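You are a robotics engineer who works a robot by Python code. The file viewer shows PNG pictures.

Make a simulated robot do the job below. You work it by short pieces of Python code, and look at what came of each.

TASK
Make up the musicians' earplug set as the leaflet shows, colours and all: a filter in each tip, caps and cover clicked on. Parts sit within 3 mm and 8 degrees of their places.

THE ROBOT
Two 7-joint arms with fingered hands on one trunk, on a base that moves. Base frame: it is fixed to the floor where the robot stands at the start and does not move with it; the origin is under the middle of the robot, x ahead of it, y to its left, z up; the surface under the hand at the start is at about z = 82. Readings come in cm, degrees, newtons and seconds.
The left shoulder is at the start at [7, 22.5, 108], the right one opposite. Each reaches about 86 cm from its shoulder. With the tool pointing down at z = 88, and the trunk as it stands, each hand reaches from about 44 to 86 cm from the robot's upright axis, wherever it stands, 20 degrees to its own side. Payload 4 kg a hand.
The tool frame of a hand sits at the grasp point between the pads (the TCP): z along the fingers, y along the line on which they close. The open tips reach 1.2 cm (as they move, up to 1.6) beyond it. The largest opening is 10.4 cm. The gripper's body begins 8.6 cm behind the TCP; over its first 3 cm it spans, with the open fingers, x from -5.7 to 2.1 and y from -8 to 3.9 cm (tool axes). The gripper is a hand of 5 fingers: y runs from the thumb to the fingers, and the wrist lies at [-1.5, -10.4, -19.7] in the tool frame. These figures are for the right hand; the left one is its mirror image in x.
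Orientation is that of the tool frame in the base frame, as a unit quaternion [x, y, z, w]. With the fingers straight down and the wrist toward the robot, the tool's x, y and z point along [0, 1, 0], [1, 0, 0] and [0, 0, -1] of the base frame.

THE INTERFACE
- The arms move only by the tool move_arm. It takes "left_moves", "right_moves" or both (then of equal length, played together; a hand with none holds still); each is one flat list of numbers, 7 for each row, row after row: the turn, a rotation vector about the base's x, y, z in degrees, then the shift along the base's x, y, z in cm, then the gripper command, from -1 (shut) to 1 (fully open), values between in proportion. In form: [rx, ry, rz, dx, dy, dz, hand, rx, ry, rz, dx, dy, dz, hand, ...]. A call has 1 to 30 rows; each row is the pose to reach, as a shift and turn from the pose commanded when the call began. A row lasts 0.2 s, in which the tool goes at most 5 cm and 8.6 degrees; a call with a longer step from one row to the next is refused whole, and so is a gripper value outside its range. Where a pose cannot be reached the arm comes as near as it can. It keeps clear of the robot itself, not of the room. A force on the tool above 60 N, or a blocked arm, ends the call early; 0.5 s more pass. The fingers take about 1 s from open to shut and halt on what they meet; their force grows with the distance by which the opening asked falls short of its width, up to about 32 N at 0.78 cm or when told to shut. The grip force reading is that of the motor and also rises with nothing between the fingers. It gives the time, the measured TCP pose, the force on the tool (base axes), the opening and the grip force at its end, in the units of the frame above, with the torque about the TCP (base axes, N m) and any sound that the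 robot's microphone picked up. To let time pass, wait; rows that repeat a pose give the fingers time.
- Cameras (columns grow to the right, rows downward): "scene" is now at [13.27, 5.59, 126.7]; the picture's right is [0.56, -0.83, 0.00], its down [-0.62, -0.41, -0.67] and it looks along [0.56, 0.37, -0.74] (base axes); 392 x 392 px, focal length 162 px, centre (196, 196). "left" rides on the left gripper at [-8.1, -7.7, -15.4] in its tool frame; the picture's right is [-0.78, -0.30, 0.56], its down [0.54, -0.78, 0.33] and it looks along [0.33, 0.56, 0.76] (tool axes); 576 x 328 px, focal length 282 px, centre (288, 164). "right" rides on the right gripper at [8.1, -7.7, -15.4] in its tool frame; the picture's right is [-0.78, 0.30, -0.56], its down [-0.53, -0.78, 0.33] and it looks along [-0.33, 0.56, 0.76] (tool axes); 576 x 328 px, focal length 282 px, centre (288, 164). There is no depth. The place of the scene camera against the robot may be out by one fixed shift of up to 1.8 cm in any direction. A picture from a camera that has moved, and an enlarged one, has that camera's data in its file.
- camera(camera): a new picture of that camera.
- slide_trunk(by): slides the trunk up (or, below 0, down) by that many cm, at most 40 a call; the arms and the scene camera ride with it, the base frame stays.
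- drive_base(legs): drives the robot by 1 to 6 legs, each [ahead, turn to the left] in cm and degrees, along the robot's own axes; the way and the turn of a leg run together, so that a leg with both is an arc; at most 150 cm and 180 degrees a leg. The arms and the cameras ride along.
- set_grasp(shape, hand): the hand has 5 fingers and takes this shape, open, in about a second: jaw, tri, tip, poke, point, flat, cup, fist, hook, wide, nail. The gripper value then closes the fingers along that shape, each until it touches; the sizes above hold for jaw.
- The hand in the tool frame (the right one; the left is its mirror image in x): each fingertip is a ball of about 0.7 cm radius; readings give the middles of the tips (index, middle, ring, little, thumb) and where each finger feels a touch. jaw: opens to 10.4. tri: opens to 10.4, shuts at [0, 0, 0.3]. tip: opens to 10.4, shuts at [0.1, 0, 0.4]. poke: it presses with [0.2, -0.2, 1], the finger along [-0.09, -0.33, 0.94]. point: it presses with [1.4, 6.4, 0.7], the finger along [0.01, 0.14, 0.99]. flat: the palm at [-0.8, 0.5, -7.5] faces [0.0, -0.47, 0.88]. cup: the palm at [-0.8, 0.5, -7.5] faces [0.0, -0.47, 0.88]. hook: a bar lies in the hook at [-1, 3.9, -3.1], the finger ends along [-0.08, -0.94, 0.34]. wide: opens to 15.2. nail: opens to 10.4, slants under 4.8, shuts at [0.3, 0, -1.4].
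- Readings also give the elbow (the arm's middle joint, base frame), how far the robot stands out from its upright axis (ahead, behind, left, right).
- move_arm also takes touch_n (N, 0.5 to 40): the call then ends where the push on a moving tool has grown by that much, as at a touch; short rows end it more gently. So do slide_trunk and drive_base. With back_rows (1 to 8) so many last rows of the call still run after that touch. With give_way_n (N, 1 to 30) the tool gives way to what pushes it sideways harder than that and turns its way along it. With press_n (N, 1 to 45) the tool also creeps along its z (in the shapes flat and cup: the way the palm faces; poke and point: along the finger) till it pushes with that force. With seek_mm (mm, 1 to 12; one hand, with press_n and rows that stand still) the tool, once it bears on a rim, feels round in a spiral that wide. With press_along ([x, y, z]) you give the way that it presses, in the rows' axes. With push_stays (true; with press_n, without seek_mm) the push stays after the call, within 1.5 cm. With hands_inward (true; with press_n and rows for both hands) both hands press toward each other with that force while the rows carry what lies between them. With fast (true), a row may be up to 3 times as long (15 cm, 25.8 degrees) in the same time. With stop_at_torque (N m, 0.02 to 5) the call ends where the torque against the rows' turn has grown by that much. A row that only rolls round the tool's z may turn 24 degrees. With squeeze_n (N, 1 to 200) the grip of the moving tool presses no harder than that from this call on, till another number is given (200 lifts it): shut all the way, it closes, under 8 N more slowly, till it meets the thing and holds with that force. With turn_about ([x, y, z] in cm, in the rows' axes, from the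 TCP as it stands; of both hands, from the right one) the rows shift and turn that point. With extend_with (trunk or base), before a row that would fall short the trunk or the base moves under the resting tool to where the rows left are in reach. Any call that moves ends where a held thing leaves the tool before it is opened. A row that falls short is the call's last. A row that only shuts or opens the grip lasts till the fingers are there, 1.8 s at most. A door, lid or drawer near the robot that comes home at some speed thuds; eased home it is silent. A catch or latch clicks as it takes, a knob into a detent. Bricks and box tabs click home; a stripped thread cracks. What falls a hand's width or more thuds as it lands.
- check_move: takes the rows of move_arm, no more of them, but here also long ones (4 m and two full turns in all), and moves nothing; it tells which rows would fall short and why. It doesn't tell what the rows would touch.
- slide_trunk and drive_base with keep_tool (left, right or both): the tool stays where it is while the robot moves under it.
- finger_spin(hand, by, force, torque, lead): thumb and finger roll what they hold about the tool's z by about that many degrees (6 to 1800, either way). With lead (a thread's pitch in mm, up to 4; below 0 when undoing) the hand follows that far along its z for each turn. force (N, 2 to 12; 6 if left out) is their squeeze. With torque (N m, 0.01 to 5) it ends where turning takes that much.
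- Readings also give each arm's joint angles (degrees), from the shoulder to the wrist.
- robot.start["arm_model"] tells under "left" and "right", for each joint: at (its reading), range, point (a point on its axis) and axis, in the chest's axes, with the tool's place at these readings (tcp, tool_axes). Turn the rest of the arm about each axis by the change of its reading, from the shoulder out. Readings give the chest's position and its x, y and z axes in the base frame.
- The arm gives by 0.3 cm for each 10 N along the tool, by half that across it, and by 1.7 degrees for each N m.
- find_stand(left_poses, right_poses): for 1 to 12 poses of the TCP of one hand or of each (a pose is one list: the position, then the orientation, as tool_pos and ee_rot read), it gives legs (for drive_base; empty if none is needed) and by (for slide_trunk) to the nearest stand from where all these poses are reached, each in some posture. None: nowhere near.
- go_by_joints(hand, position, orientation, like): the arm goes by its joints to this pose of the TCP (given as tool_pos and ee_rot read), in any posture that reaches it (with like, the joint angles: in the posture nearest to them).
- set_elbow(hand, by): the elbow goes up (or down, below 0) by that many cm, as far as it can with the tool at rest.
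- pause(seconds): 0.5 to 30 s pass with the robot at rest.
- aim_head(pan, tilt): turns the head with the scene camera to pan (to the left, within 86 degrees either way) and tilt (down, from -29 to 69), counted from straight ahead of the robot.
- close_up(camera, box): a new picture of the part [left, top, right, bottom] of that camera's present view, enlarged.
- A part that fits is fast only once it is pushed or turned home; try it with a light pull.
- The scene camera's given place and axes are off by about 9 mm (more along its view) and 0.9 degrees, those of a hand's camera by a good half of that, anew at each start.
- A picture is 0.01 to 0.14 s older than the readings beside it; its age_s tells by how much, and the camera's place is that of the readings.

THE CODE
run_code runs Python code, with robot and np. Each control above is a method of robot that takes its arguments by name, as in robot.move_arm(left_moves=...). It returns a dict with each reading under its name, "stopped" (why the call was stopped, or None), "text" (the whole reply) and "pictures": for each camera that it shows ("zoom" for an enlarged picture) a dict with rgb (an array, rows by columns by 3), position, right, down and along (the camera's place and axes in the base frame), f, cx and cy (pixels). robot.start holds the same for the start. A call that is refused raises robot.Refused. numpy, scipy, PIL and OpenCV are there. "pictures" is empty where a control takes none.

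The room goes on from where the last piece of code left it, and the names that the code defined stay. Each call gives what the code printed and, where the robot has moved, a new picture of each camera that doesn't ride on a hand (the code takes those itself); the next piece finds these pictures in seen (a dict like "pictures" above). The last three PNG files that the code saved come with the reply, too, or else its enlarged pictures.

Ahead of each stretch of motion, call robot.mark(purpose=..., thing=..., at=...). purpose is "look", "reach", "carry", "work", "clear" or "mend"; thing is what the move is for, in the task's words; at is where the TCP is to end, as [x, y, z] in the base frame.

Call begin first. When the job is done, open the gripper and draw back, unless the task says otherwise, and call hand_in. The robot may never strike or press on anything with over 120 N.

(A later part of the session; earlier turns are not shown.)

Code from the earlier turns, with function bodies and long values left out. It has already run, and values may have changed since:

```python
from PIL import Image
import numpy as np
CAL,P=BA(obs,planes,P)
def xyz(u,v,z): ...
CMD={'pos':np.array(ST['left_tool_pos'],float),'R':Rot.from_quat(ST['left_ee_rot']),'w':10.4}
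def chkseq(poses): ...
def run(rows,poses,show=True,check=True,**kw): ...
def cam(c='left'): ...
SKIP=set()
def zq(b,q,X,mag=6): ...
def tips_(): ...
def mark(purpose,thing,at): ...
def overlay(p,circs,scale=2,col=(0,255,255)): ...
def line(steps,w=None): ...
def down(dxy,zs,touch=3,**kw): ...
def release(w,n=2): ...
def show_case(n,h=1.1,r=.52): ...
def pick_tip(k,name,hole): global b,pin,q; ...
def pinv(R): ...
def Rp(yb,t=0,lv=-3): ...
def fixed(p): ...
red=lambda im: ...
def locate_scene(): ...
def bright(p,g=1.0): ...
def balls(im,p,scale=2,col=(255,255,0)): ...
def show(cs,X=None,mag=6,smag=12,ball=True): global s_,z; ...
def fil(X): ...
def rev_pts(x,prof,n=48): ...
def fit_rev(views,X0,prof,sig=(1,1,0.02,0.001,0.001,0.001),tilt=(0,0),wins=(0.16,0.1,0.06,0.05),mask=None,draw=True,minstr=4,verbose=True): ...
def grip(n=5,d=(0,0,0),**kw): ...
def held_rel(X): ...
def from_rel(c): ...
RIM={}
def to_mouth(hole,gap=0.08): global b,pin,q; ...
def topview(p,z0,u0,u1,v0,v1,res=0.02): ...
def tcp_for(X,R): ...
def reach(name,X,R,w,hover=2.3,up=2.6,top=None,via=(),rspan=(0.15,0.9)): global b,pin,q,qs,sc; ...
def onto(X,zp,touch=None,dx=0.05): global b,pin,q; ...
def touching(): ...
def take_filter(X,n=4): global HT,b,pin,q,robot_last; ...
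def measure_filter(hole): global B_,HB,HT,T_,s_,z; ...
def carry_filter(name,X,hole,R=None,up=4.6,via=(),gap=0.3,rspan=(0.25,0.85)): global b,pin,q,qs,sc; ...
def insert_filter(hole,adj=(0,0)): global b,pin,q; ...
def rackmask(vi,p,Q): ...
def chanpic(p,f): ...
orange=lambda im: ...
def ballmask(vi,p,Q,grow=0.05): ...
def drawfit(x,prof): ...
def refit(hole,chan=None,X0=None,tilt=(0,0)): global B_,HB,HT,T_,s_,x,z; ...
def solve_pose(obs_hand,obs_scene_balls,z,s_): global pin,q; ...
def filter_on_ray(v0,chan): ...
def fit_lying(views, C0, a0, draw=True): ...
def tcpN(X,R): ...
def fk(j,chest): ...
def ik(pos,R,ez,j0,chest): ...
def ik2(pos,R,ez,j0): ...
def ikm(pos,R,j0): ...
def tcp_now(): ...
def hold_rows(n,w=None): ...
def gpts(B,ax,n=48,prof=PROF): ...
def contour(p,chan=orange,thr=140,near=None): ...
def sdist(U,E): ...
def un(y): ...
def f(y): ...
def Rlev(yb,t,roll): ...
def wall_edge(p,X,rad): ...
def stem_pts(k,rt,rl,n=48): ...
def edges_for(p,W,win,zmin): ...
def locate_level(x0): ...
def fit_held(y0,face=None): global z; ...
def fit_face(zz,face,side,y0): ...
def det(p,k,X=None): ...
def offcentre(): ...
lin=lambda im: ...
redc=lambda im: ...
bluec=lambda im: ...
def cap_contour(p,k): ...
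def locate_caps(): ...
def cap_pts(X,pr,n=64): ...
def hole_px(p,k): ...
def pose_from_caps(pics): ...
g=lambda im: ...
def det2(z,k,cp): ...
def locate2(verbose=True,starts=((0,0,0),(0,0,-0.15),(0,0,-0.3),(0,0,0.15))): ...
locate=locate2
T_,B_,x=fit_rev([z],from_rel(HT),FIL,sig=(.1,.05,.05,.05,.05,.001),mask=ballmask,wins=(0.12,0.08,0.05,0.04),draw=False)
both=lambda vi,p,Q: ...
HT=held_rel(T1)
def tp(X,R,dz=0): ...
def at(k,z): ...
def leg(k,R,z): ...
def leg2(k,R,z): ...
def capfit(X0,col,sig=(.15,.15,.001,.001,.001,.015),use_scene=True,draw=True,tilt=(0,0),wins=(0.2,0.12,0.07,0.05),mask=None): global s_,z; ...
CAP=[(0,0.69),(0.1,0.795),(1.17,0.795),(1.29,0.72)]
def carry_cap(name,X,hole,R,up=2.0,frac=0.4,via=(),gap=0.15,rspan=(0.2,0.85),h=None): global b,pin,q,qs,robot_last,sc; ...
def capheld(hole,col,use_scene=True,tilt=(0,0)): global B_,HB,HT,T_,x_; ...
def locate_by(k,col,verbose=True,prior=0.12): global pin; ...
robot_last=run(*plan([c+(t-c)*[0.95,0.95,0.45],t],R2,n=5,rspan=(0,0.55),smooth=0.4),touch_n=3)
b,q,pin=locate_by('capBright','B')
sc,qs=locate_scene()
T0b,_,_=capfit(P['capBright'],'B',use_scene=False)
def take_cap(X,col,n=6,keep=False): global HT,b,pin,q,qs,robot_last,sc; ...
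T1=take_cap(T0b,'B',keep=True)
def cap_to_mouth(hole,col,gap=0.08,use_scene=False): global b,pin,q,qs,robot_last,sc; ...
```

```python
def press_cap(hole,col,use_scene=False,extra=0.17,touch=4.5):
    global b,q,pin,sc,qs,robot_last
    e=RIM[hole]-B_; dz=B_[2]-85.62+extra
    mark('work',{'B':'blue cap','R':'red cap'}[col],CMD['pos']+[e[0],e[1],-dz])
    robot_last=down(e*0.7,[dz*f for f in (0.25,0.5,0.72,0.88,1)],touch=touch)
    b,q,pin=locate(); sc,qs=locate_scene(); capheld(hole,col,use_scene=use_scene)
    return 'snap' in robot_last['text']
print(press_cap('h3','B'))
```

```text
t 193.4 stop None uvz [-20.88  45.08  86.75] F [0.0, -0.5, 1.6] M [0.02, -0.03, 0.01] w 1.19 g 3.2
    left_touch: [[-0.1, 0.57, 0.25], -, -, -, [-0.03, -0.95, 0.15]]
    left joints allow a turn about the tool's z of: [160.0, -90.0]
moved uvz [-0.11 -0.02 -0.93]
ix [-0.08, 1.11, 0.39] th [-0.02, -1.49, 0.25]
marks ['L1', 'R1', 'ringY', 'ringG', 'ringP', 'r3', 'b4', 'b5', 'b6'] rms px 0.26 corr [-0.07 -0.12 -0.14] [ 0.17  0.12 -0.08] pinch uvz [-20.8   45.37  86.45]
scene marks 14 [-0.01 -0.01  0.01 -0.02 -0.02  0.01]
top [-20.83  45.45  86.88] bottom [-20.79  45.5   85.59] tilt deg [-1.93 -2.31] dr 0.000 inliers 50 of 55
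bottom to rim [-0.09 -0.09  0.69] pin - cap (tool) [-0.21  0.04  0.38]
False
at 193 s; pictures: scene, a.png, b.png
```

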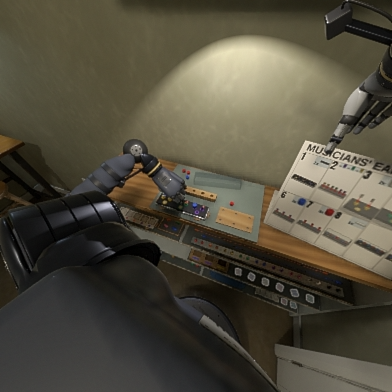

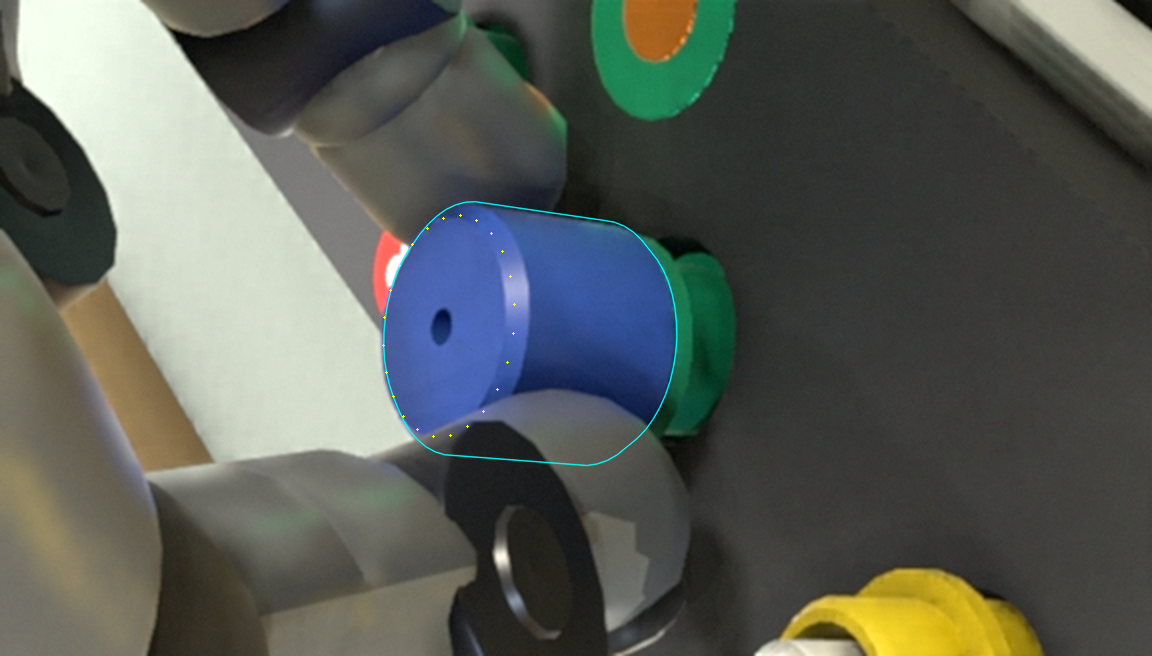

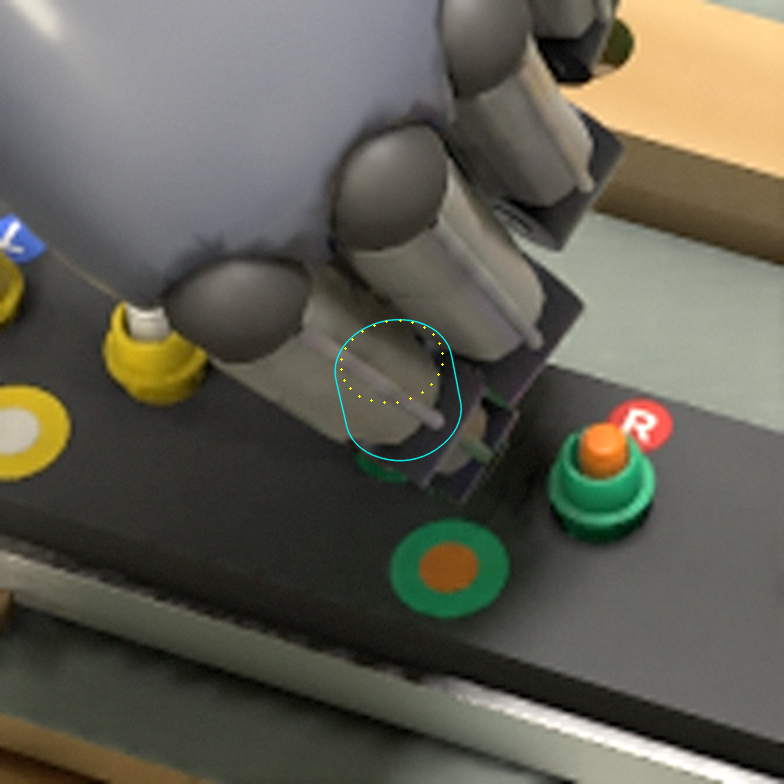

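```python
robot_last=down(xyz(-0.03,-0.05,0),[0.08,0.16],touch=4,squeeze_n=7)
b,q,pin=locate(); sc,qs=locate_scene(); capheld('h3','B',use_scene=False)
```

```text
t 194.3 stop None uvz [-20.71  45.11  86.69] F [-0.7, -1.2, 2.1] M [0.01, 0.0, 0.0] w 1.35 g 7.1
    left_touch: [[-0.08, 0.63, 0.34], -, -, -, [0.1, -0.95, 0.19]]
    left joints allow a turn about the tool's z of: [160.0, -90.0]
    heard: snap
moved uvz [ 0.17  0.03 -0.06]
ix [-0.08, 1.11, 0.39] th [0.07, -1.52, 0.23]
marks ['L1', 'R1', 'ringY', 'ringG', 'ringP', 'r3', 'b4', 'b5', 'b6'] rms px 0.25 corr [-0.12 -0.14 -0.03] [0.19 0.04 0.01] pinch uvz [-20.8   45.35  86.27]
scene marks 13 [-0.01 -0.01  0.01 -0.02 -0.03  0.01]
top [-20.76  45.5   86.74] bottom [-20.72  45.51  85.45] tilt deg [-2.03 -0.37] dr 0.000 inliers 46 of 55
bottom to rim [-0.16 -0.1   0.83] pin - cap (tool) [-0.3   0.01  0.38]
at 194 s; pictures: scene, a.png, b.png
```

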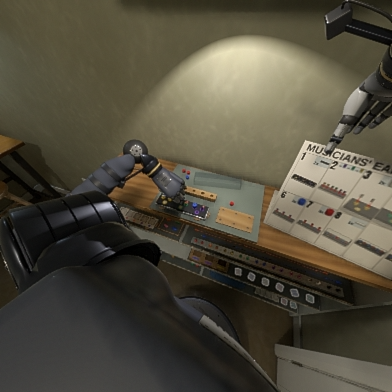

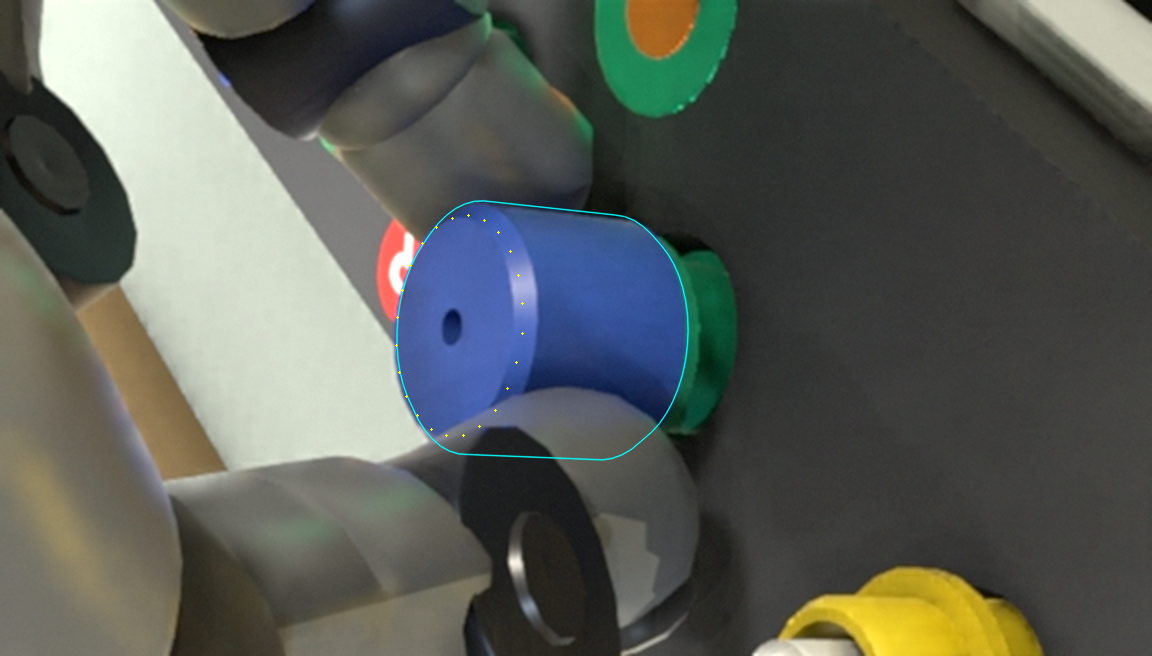

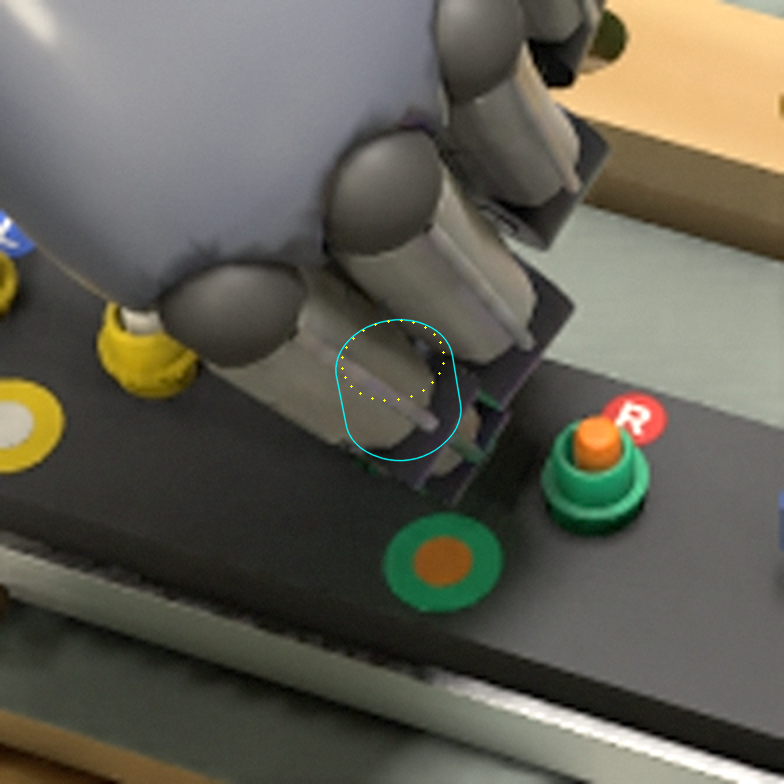

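```python
def pull_cap(hole,col,up=0.45,use_scene=False,cen=0.6):
    global b,q,pin,sc,qs,robot_last
    nm={'B':'blue cap','R':'red cap'}[col]
    mark('work',nm,CMD['pos']+[0,0,up])
    dxy=(P[hole]-T_)*[1,1,0]*cen
    z0=zq(b,q,P[hole]+[0,0,0.6],6)
    robot_last=run(*line([dxy*0.7+[0,0,up*0.55],dxy+[0,0,up]]))
    b,q,pin=locate(); sc,qs=locate_scene(); capheld(hole,col,use_scene=use_scene)
    z1=zq(b,q,P[hole]+[0,0,0.6],6)
    Image.fromarray(np.vstack([overlay(bright(z0),[],scale=1),overlay(bright(z1),[],scale=1)])).resize((864,984),Image.LANCZOS).save('a.png')
def leave_cap(hole,col,dz,w=2.2):
    global b,q,pin,sc,qs,robot_last
    nm={'B':'blue cap','R':'red cap'}[col]
    mark('work',nm,CMD['pos']+[0,0,-dz])
    robot_last=run(*line([[0,0,-dz*0.65],[0,0,-dz]]))
    mark('clear',nm,CMD['pos'])
    robot_last=release(w)
    b,q,pin=locate(); sc,qs=locate_scene()
pull_cap('h3','B',up=0.55)
```

```text
t 195.2 stop None uvz [-20.77  45.17  87.21] F [-0.5, 0.1, -0.1] M [0.03, 0.0, 0.01] w 1.26 g 3.4
    left_touch: [[-0.12, 0.52, 0.23], -, -, -, [0.02, -0.94, 0.2]]
    left joints allow a turn about the tool's z of: [160.0, -90.0]
marks ['L1', 'R1', 'ringY', 'ringG', 'ringP', 'r3', 'b4', 'b5', 'b6'] rms px 0.30 corr [-0.26 -0.14 -0.04] [0.19 0.06 0.02] pinch uvz [-20.8   45.32  86.72]
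scene marks 12 [ 0.   -0.01 -0.   -0.02 -0.03  0.02]
top [-20.88  45.37  87.18] bottom [-20.85  45.4   85.89] tilt deg [-1.46 -1.35] dr 0.000 inliers 48 of 53
bottom to rim [-0.03  0.01  0.39] pin - cap (tool) [-0.17  0.07  0.43]
at 195 s; pictures: scene, b.png, a.png
```

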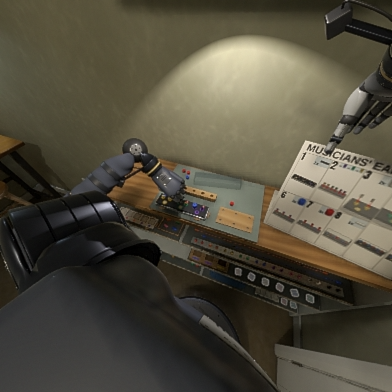

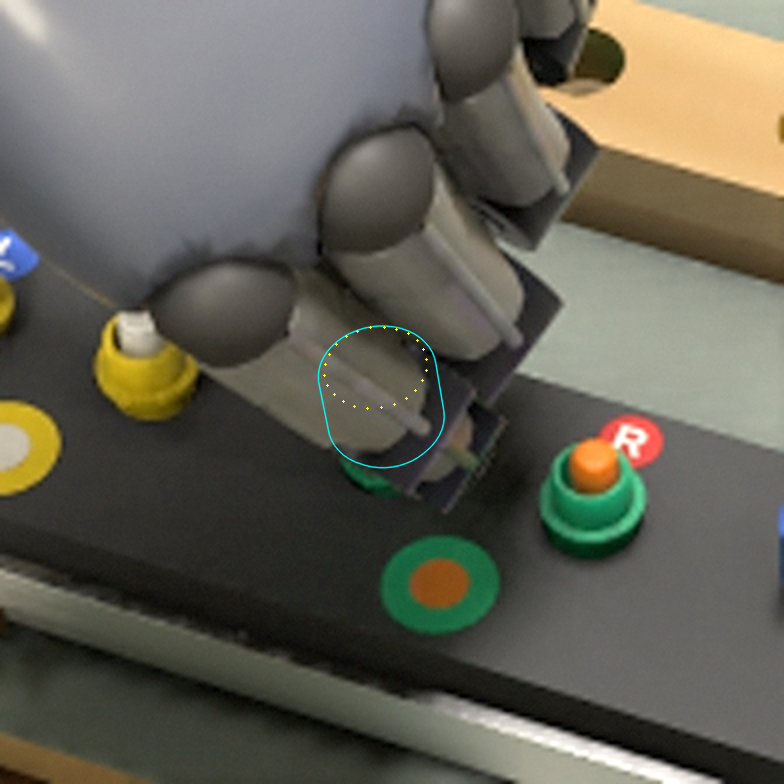

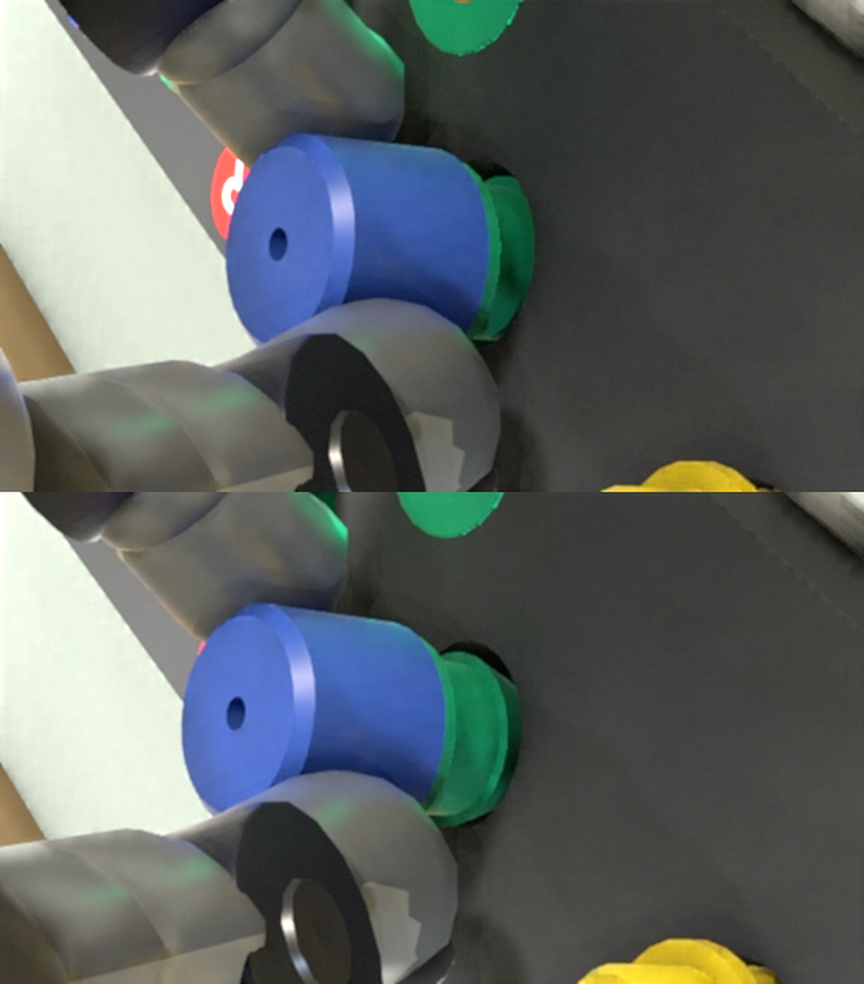

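```python
leave_cap('h3','B',0.33,2.2)
T,B,x=capfit(at('h3',86.9),'B',sig=(.15,.15,.03,.08,.08,.001),use_scene=False); Image.open('a.png').save('c.png')
reach('blue cap',at('capBfar',83.99),Rp(-28,0),2.25,up=2.3,hover=2.3,top=CMD['pos'][2]+2.3,rspan=(0.12,0.9))
T0,B0,x_=capfit(P['capBfar'],'B')
```

```text
t 195.9 stop None uvz [-20.74  45.04  86.77] F [-1.6, -0.6, 1.0] M [0.02, 0.0, 0.0] w 1.19 g 2.9
    left_touch: [[-0.06, 0.56, 0.34], -, -, -, [0.02, -0.93, 0.15]]
    left joints allow a turn about the tool's z of: [160.0, -90.0]
t 197.2 stop None uvz [-20.76  45.04  86.78] F [0.2, -0.4, 0.4] M [-0.04, 0.01, 0.01] w 2.21 g 0.0
    left_mean force: [0.1, -0.11, 0.26]
    right_mean force: [-0.05, 0.06, 0.23]
    left joints allow a turn about the tool's z of: [160.0, -90.0]
ix [-0.03, 1.81, 0.42] th [-0.04, -1.87, 0.13]
marks ['L1', 'R1', 'ringY', 'ringG', 'ringP', 'r3', 'b4', 'b5', 'b6'] rms px 0.34 corr [-0.08 -0.03 -0.12] [0.24 0.12 0.01] pinch uvz [-20.81  45.29  86.4 ]
scene marks 13 [-0.   -0.01  0.   -0.02 -0.03  0.01]
top [-20.86  45.47  86.9 ] bottom [-20.87  45.47  85.61] tilt deg [0.3  0.12] dr 0.000 inliers 58 of 61
t 202.2 stop None uvz [-23.52  60.76  86.6 ] F [0.1, 0.9, -0.6] M [0.02, 0.0, 0.03] w 2.23 g 0.1
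    left joints allow a turn about the tool's z of: [360.0, -20.0]
ix [-0.03, 1.81, 0.42] th [-0.04, -1.87, 0.13]
marks ['r3', 'r4', 'r5', 'r6', 'capBfar', 'capRfar', 'capRnear'] rms px 0.38 corr [-0.08  0.03  0.01] [-0.18  0.04  0.06] pinch uvz [-23.69  60.82  86.33]
scene marks 16 [-0.   -0.02  0.01 -0.02 -0.03  0.02]
top [-23.56  60.85  84.31] bottom [-23.56  60.85  83.02] tilt deg [-0. -0.] dr 0.011 inliers 129 of 130
at 202 s; pictures: scene, c.png, a.png, b.png
```

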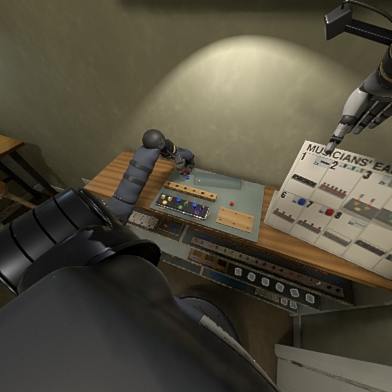

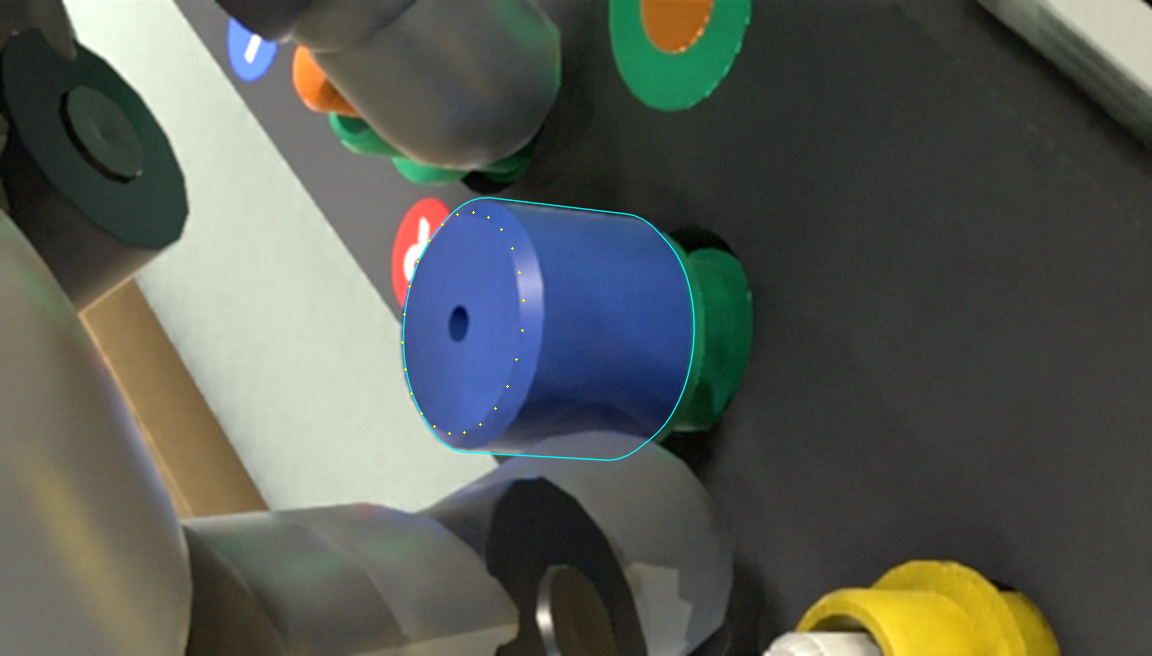

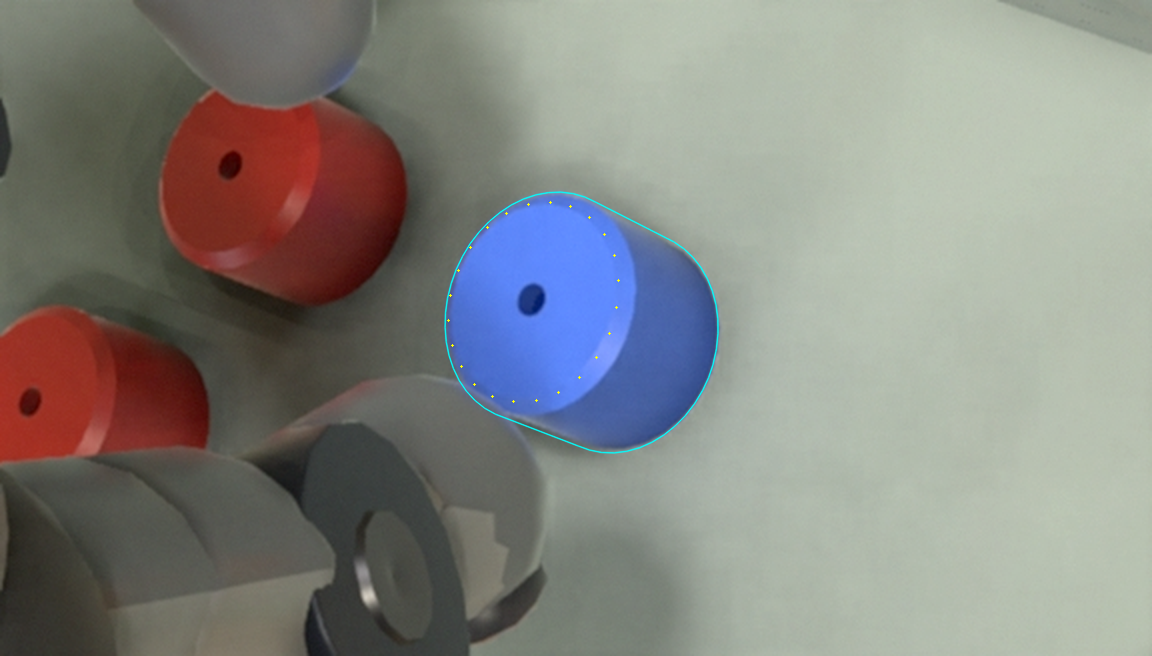

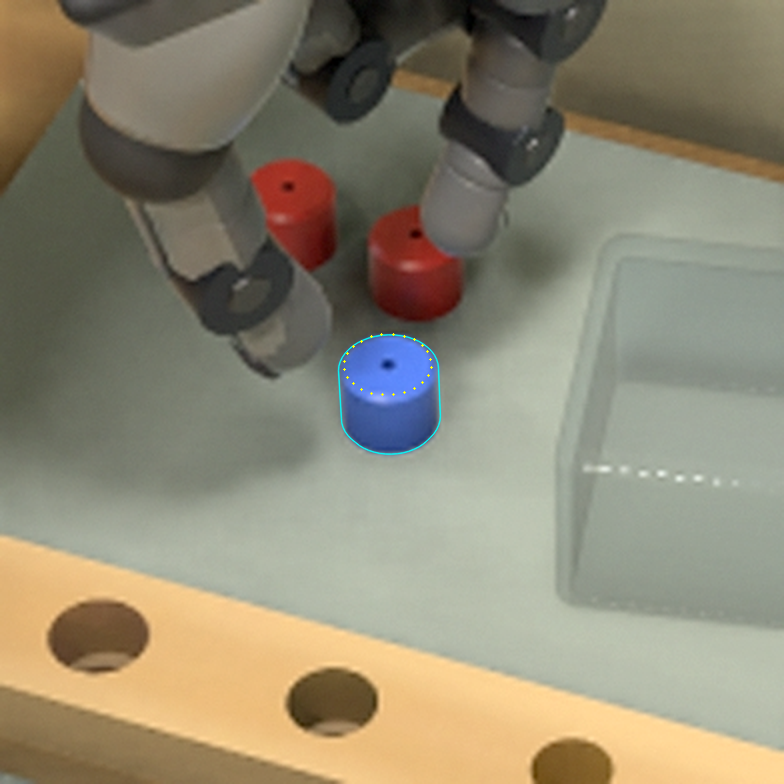

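```python
e=onto(T0,84.0,touch=3,dx=0.05)
SKIP.add('capBfar'); sc,qs=locate_scene()
T0b,_,_=capfit(T0,'B',use_scene=False)
off_=CMD['R'].inv().apply(pin-T0b); print('pin - cap (tool)',off_)
if abs(off_[0]-0.05)<0.11 and 0.25<off_[2]<0.45: T1=take_cap(T0b,'B')
```

```text
t 203.7 stop None uvz [-23.28  60.73  84.41] F [0.0, 0.7, 1.2] M [-0.03, -0.01, 0.02] w 2.23 g 0.0
    left joints allow a turn about the tool's z of: [360.0, -20.0]
marks ['r3', 'r4', 'r5', 'r6', 'capBfar', 'capRfar', 'capRnear'] rms px 7.94 corr [-0.06  0.11  0.03] [0.01 0.02 0.11] pinch uvz [-23.51  60.79  83.98]
left to go, tool axes [ 0.11  0.03 -0.01]
scene marks 15 [-0.   -0.01  0.   -0.02 -0.02  0.02]
top [-23.58  60.87  84.31] bottom [-23.58  60.87  83.02] tilt deg [0. 0.] dr 0.011 inliers 61 of 62
pin - cap (tool) [-0.1  -0.06  0.32]
at 204 s; pictures: scene, a.png, b.png
```

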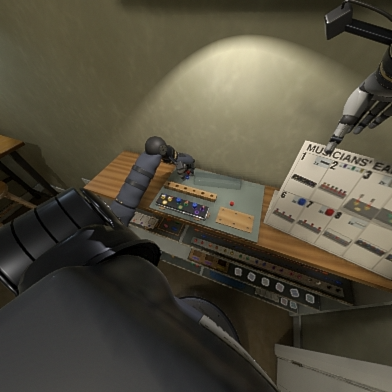

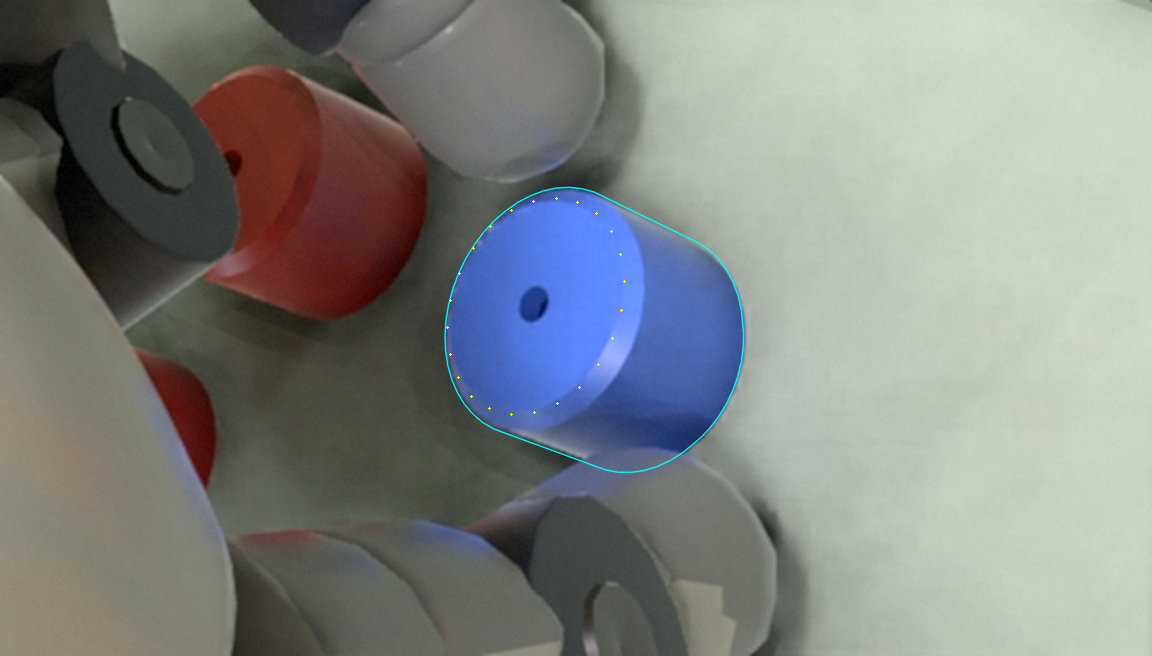

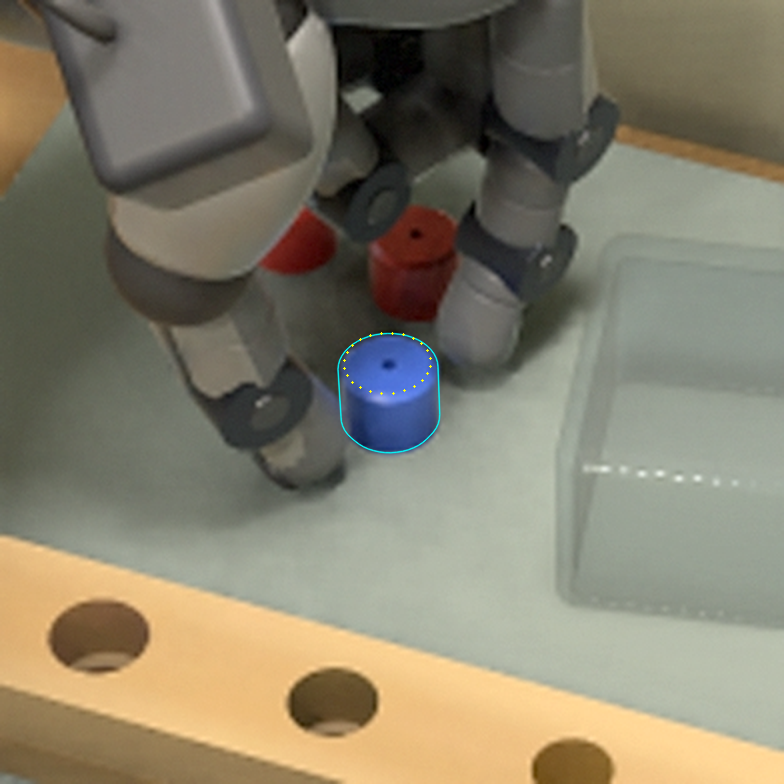

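```python
SKIP.add('capRnear')
d=CMD['R'].apply([0.14,0.03,0])*[1,1,0]
robot_last=grip(6,d); assert touching(); offcentre()
b,q,pin=locate()
T1,B1,x=capfit(T0b,'B',sig=(.15,.15,.01,.02,.02,.001),use_scene=False); HT=held_rel(T1); print('pin - cap (tool)',CMD['R'].inv().apply(pin-T1))
```

```text
t 205.2 stop None uvz [-23.49  60.88  84.38] F [-0.8, 0.4, 0.4] M [-0.01, -0.02, 0.02] w 1.09 g 3.5
    left_touch: [[-0.23, 0.53, 0.35], -, -, -, [-0.29, -0.87, 0.19]]
    left joints allow a turn about the tool's z of: [360.0, -20.0]
ix [-0.11, 1.1, 0.33] th [0.0, -1.37, 0.31]
touch minus tips, tool [-0.21 -0.03 -0.05] uvz [ 0.16 -0.13  0.05]
marks ['r3', 'r4', 'r5', 'r6', 'capRfar'] rms px 0.30 corr [-0.08  0.09 -0.1 ] [-0.09  0.04 -0.05] pinch uvz [-23.65  60.93  84.05]
top [-23.46  60.85  84.31] bottom [-23.46  60.84  83.02] tilt deg [-0.05  0.1 ] dr 0.000 inliers 34 of 54
pin - cap (tool) [ 0.2  -0.03  0.25]
at 205 s; pictures: scene, a.png, b.png
```

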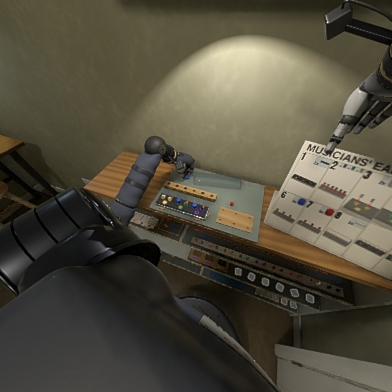

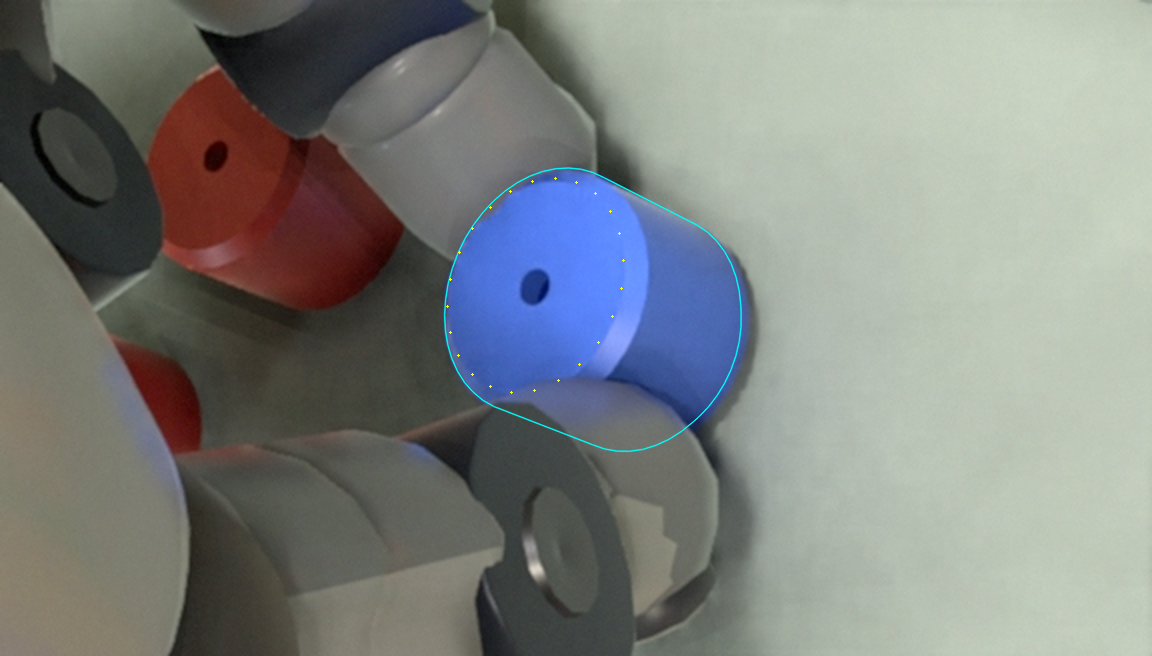

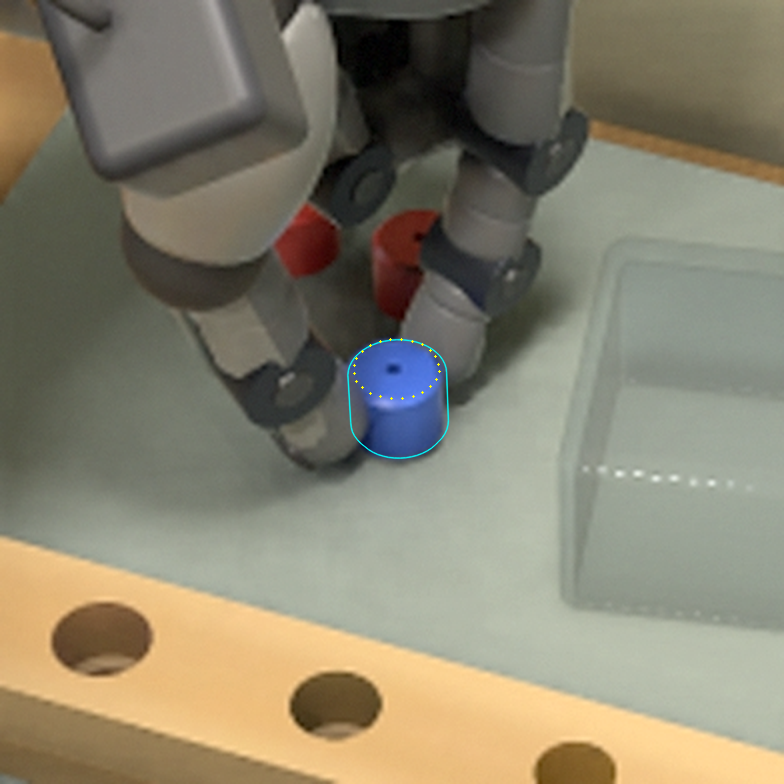

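```python
sc,qs=locate_scene()
T1,B1,x=capfit(T1,'B',sig=(.15,.15,.08,.1,.1,.001),use_scene=True); HT=held_rel(T1); print('pin - cap top (tool)',CMD['R'].inv().apply(pin-T1))
_,ax=rev_pts(x,CAP); C=T1-ax*(T1[2]-pin[2]); print('pin - axis',CMD['R'].inv().apply(pin-C))
```

```text
scene marks 15 [-0.   -0.01  0.   -0.02 -0.02  0.02]
top [-23.43  60.78  84.34] bottom [-23.44  60.73  83.05] tilt deg [0.41 1.97] dr 0.000 inliers 65 of 94
pin - cap top (tool) [0.26 0.02 0.28]
pin - axis [0.26 0.04 0.  ]
at 205 s; pictures: a.png, b.png
```

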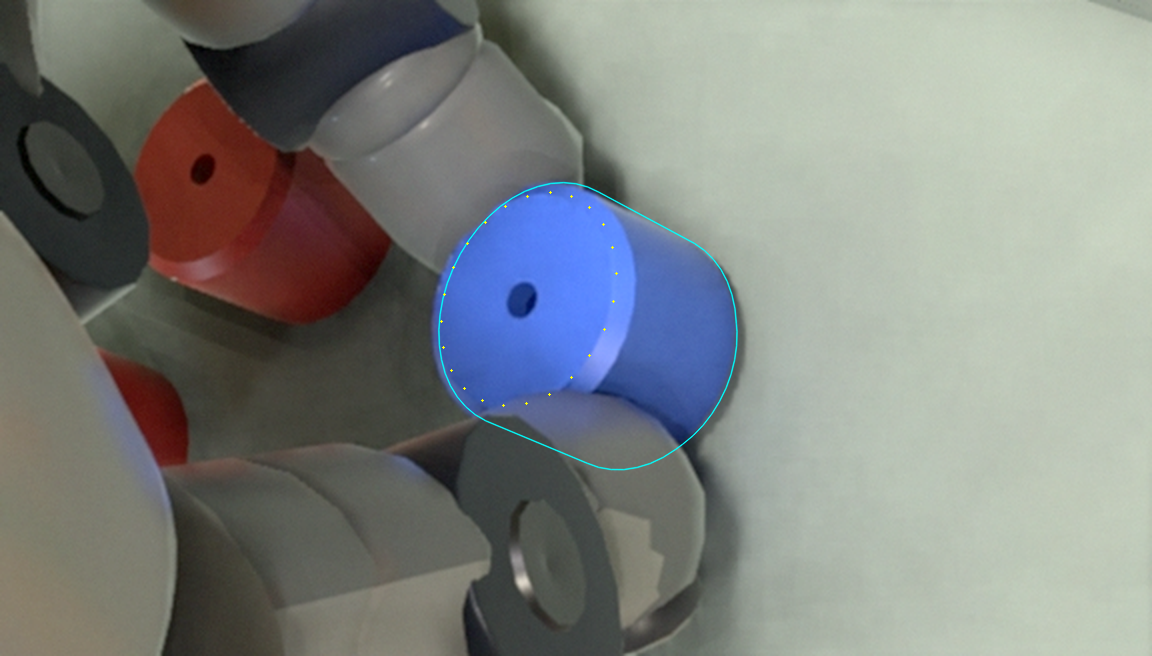

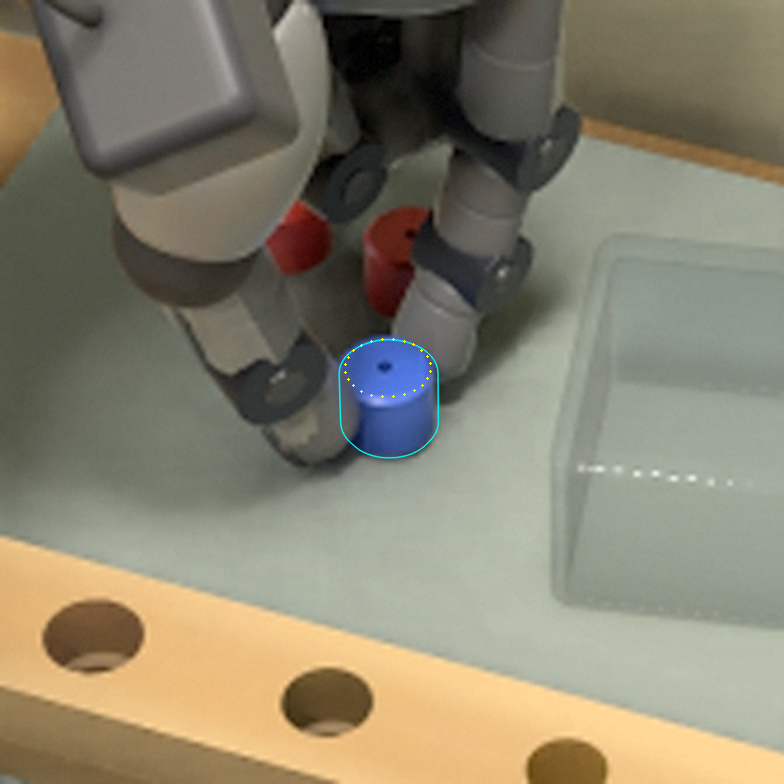

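```python
d=CMD['R'].apply([-0.13,0,0])*[1,1,0]+[0,0,-0.05]
mark('mend','blue cap',CMD['pos']+d)
robot_last=run(*line([[0,0,0],d],2.1),check=False); tips_()
b,q,pin=locate(); sc,qs=locate_scene()
T0b,_,_=capfit(at('capBfar',84.31)+xyz(0.1,-0.05,0),'B',use_scene=False)
off_=CMD['R'].inv().apply(pin-T0b); print('pin - cap (tool)',off_)
```

```text
t 206.8 stop None uvz [-23.42  60.78  84.28] F [-0.3, -0.8, 0.9] M [-0.01, 0.01, -0.03] w 1.98 g 0.1
    left_touch: [-, -, -, -, [-0.32, -2.23, 1.19]]
    left joints allow a turn about the tool's z of: [360.0, -20.0]
ix [0.01, 1.7, 0.42] th [0.04, -1.92, 0.33]
marks ['r3', 'r4', 'r5', 'r6', 'capRfar'] rms px 0.35 corr [-0.01  0.05 -0.04] [-0.13  0.05  0.05] pinch uvz [-23.54  60.9   83.97]
scene marks 15 [-0.   -0.01  0.   -0.02 -0.03  0.02]
top [-23.51  60.72  84.31] bottom [-23.51  60.72  83.02] tilt deg [0. 0.] dr 0.009 inliers 59 of 60
pin - cap (tool) [0.1  0.12 0.35]
at 207 s; pictures: scene, a.png, b.png
```

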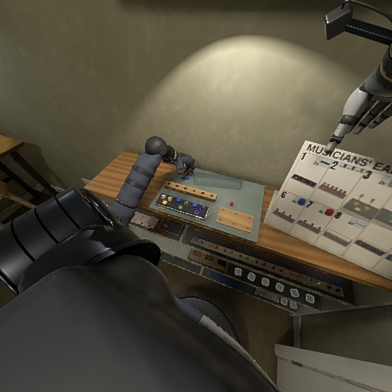

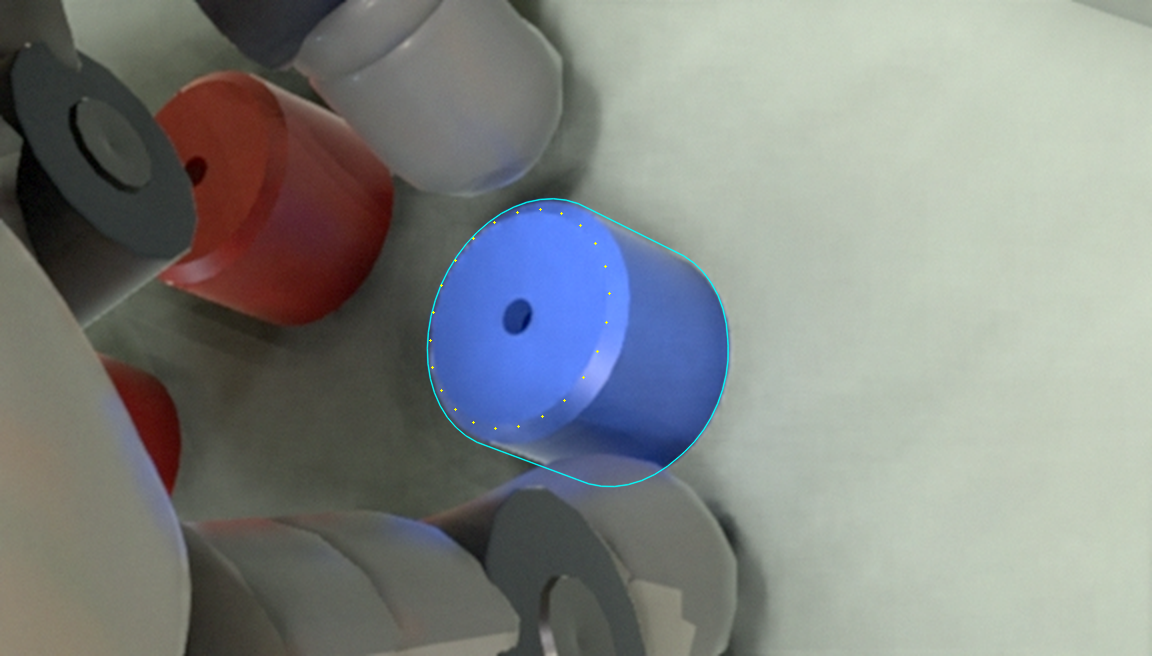

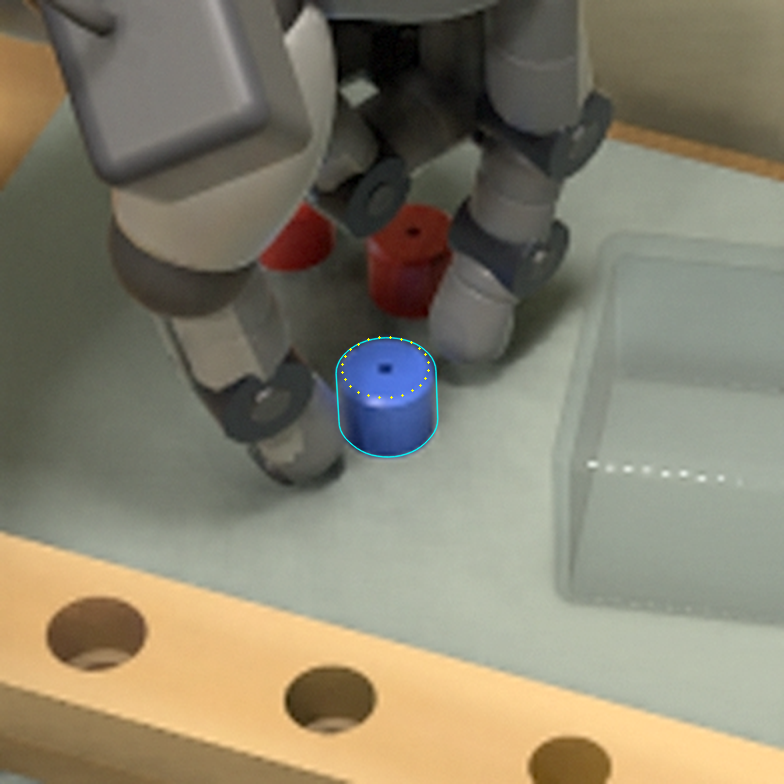

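```python
T1=take_cap(T0b,'B')
```

```text
t 207.9 stop None uvz [-23.43  60.79  84.27] F [0.6, 0.1, 0.2] M [0.01, 0.0, -0.01] w 0.83 g 3.0
    left_mean force: [-0.2, -0.12, 1.0]
    left_touch: [[-0.12, 0.72, 0.35], -, -, -, [-0.2, -0.83, 0.32]]
    right_mean force: [-0.23, -0.23, -0.13]
    left joints allow a turn about the tool's z of: [360.0, -20.0]
ix [-0.04, 1.08, 0.53] th [0.01, -1.4, 0.24]
touch minus tips, tool [-0.15  0.1  -0.05] uvz [0.18 0.02 0.06]
top [-23.36  60.73  84.31] bottom [-23.37  60.72  83.02] tilt deg [0.27 0.17] dr 0.000 inliers 36 of 53
pin - cap (tool) [0.24 0.05 0.37]
at 208 s; pictures: scene, a.png, b.png
```

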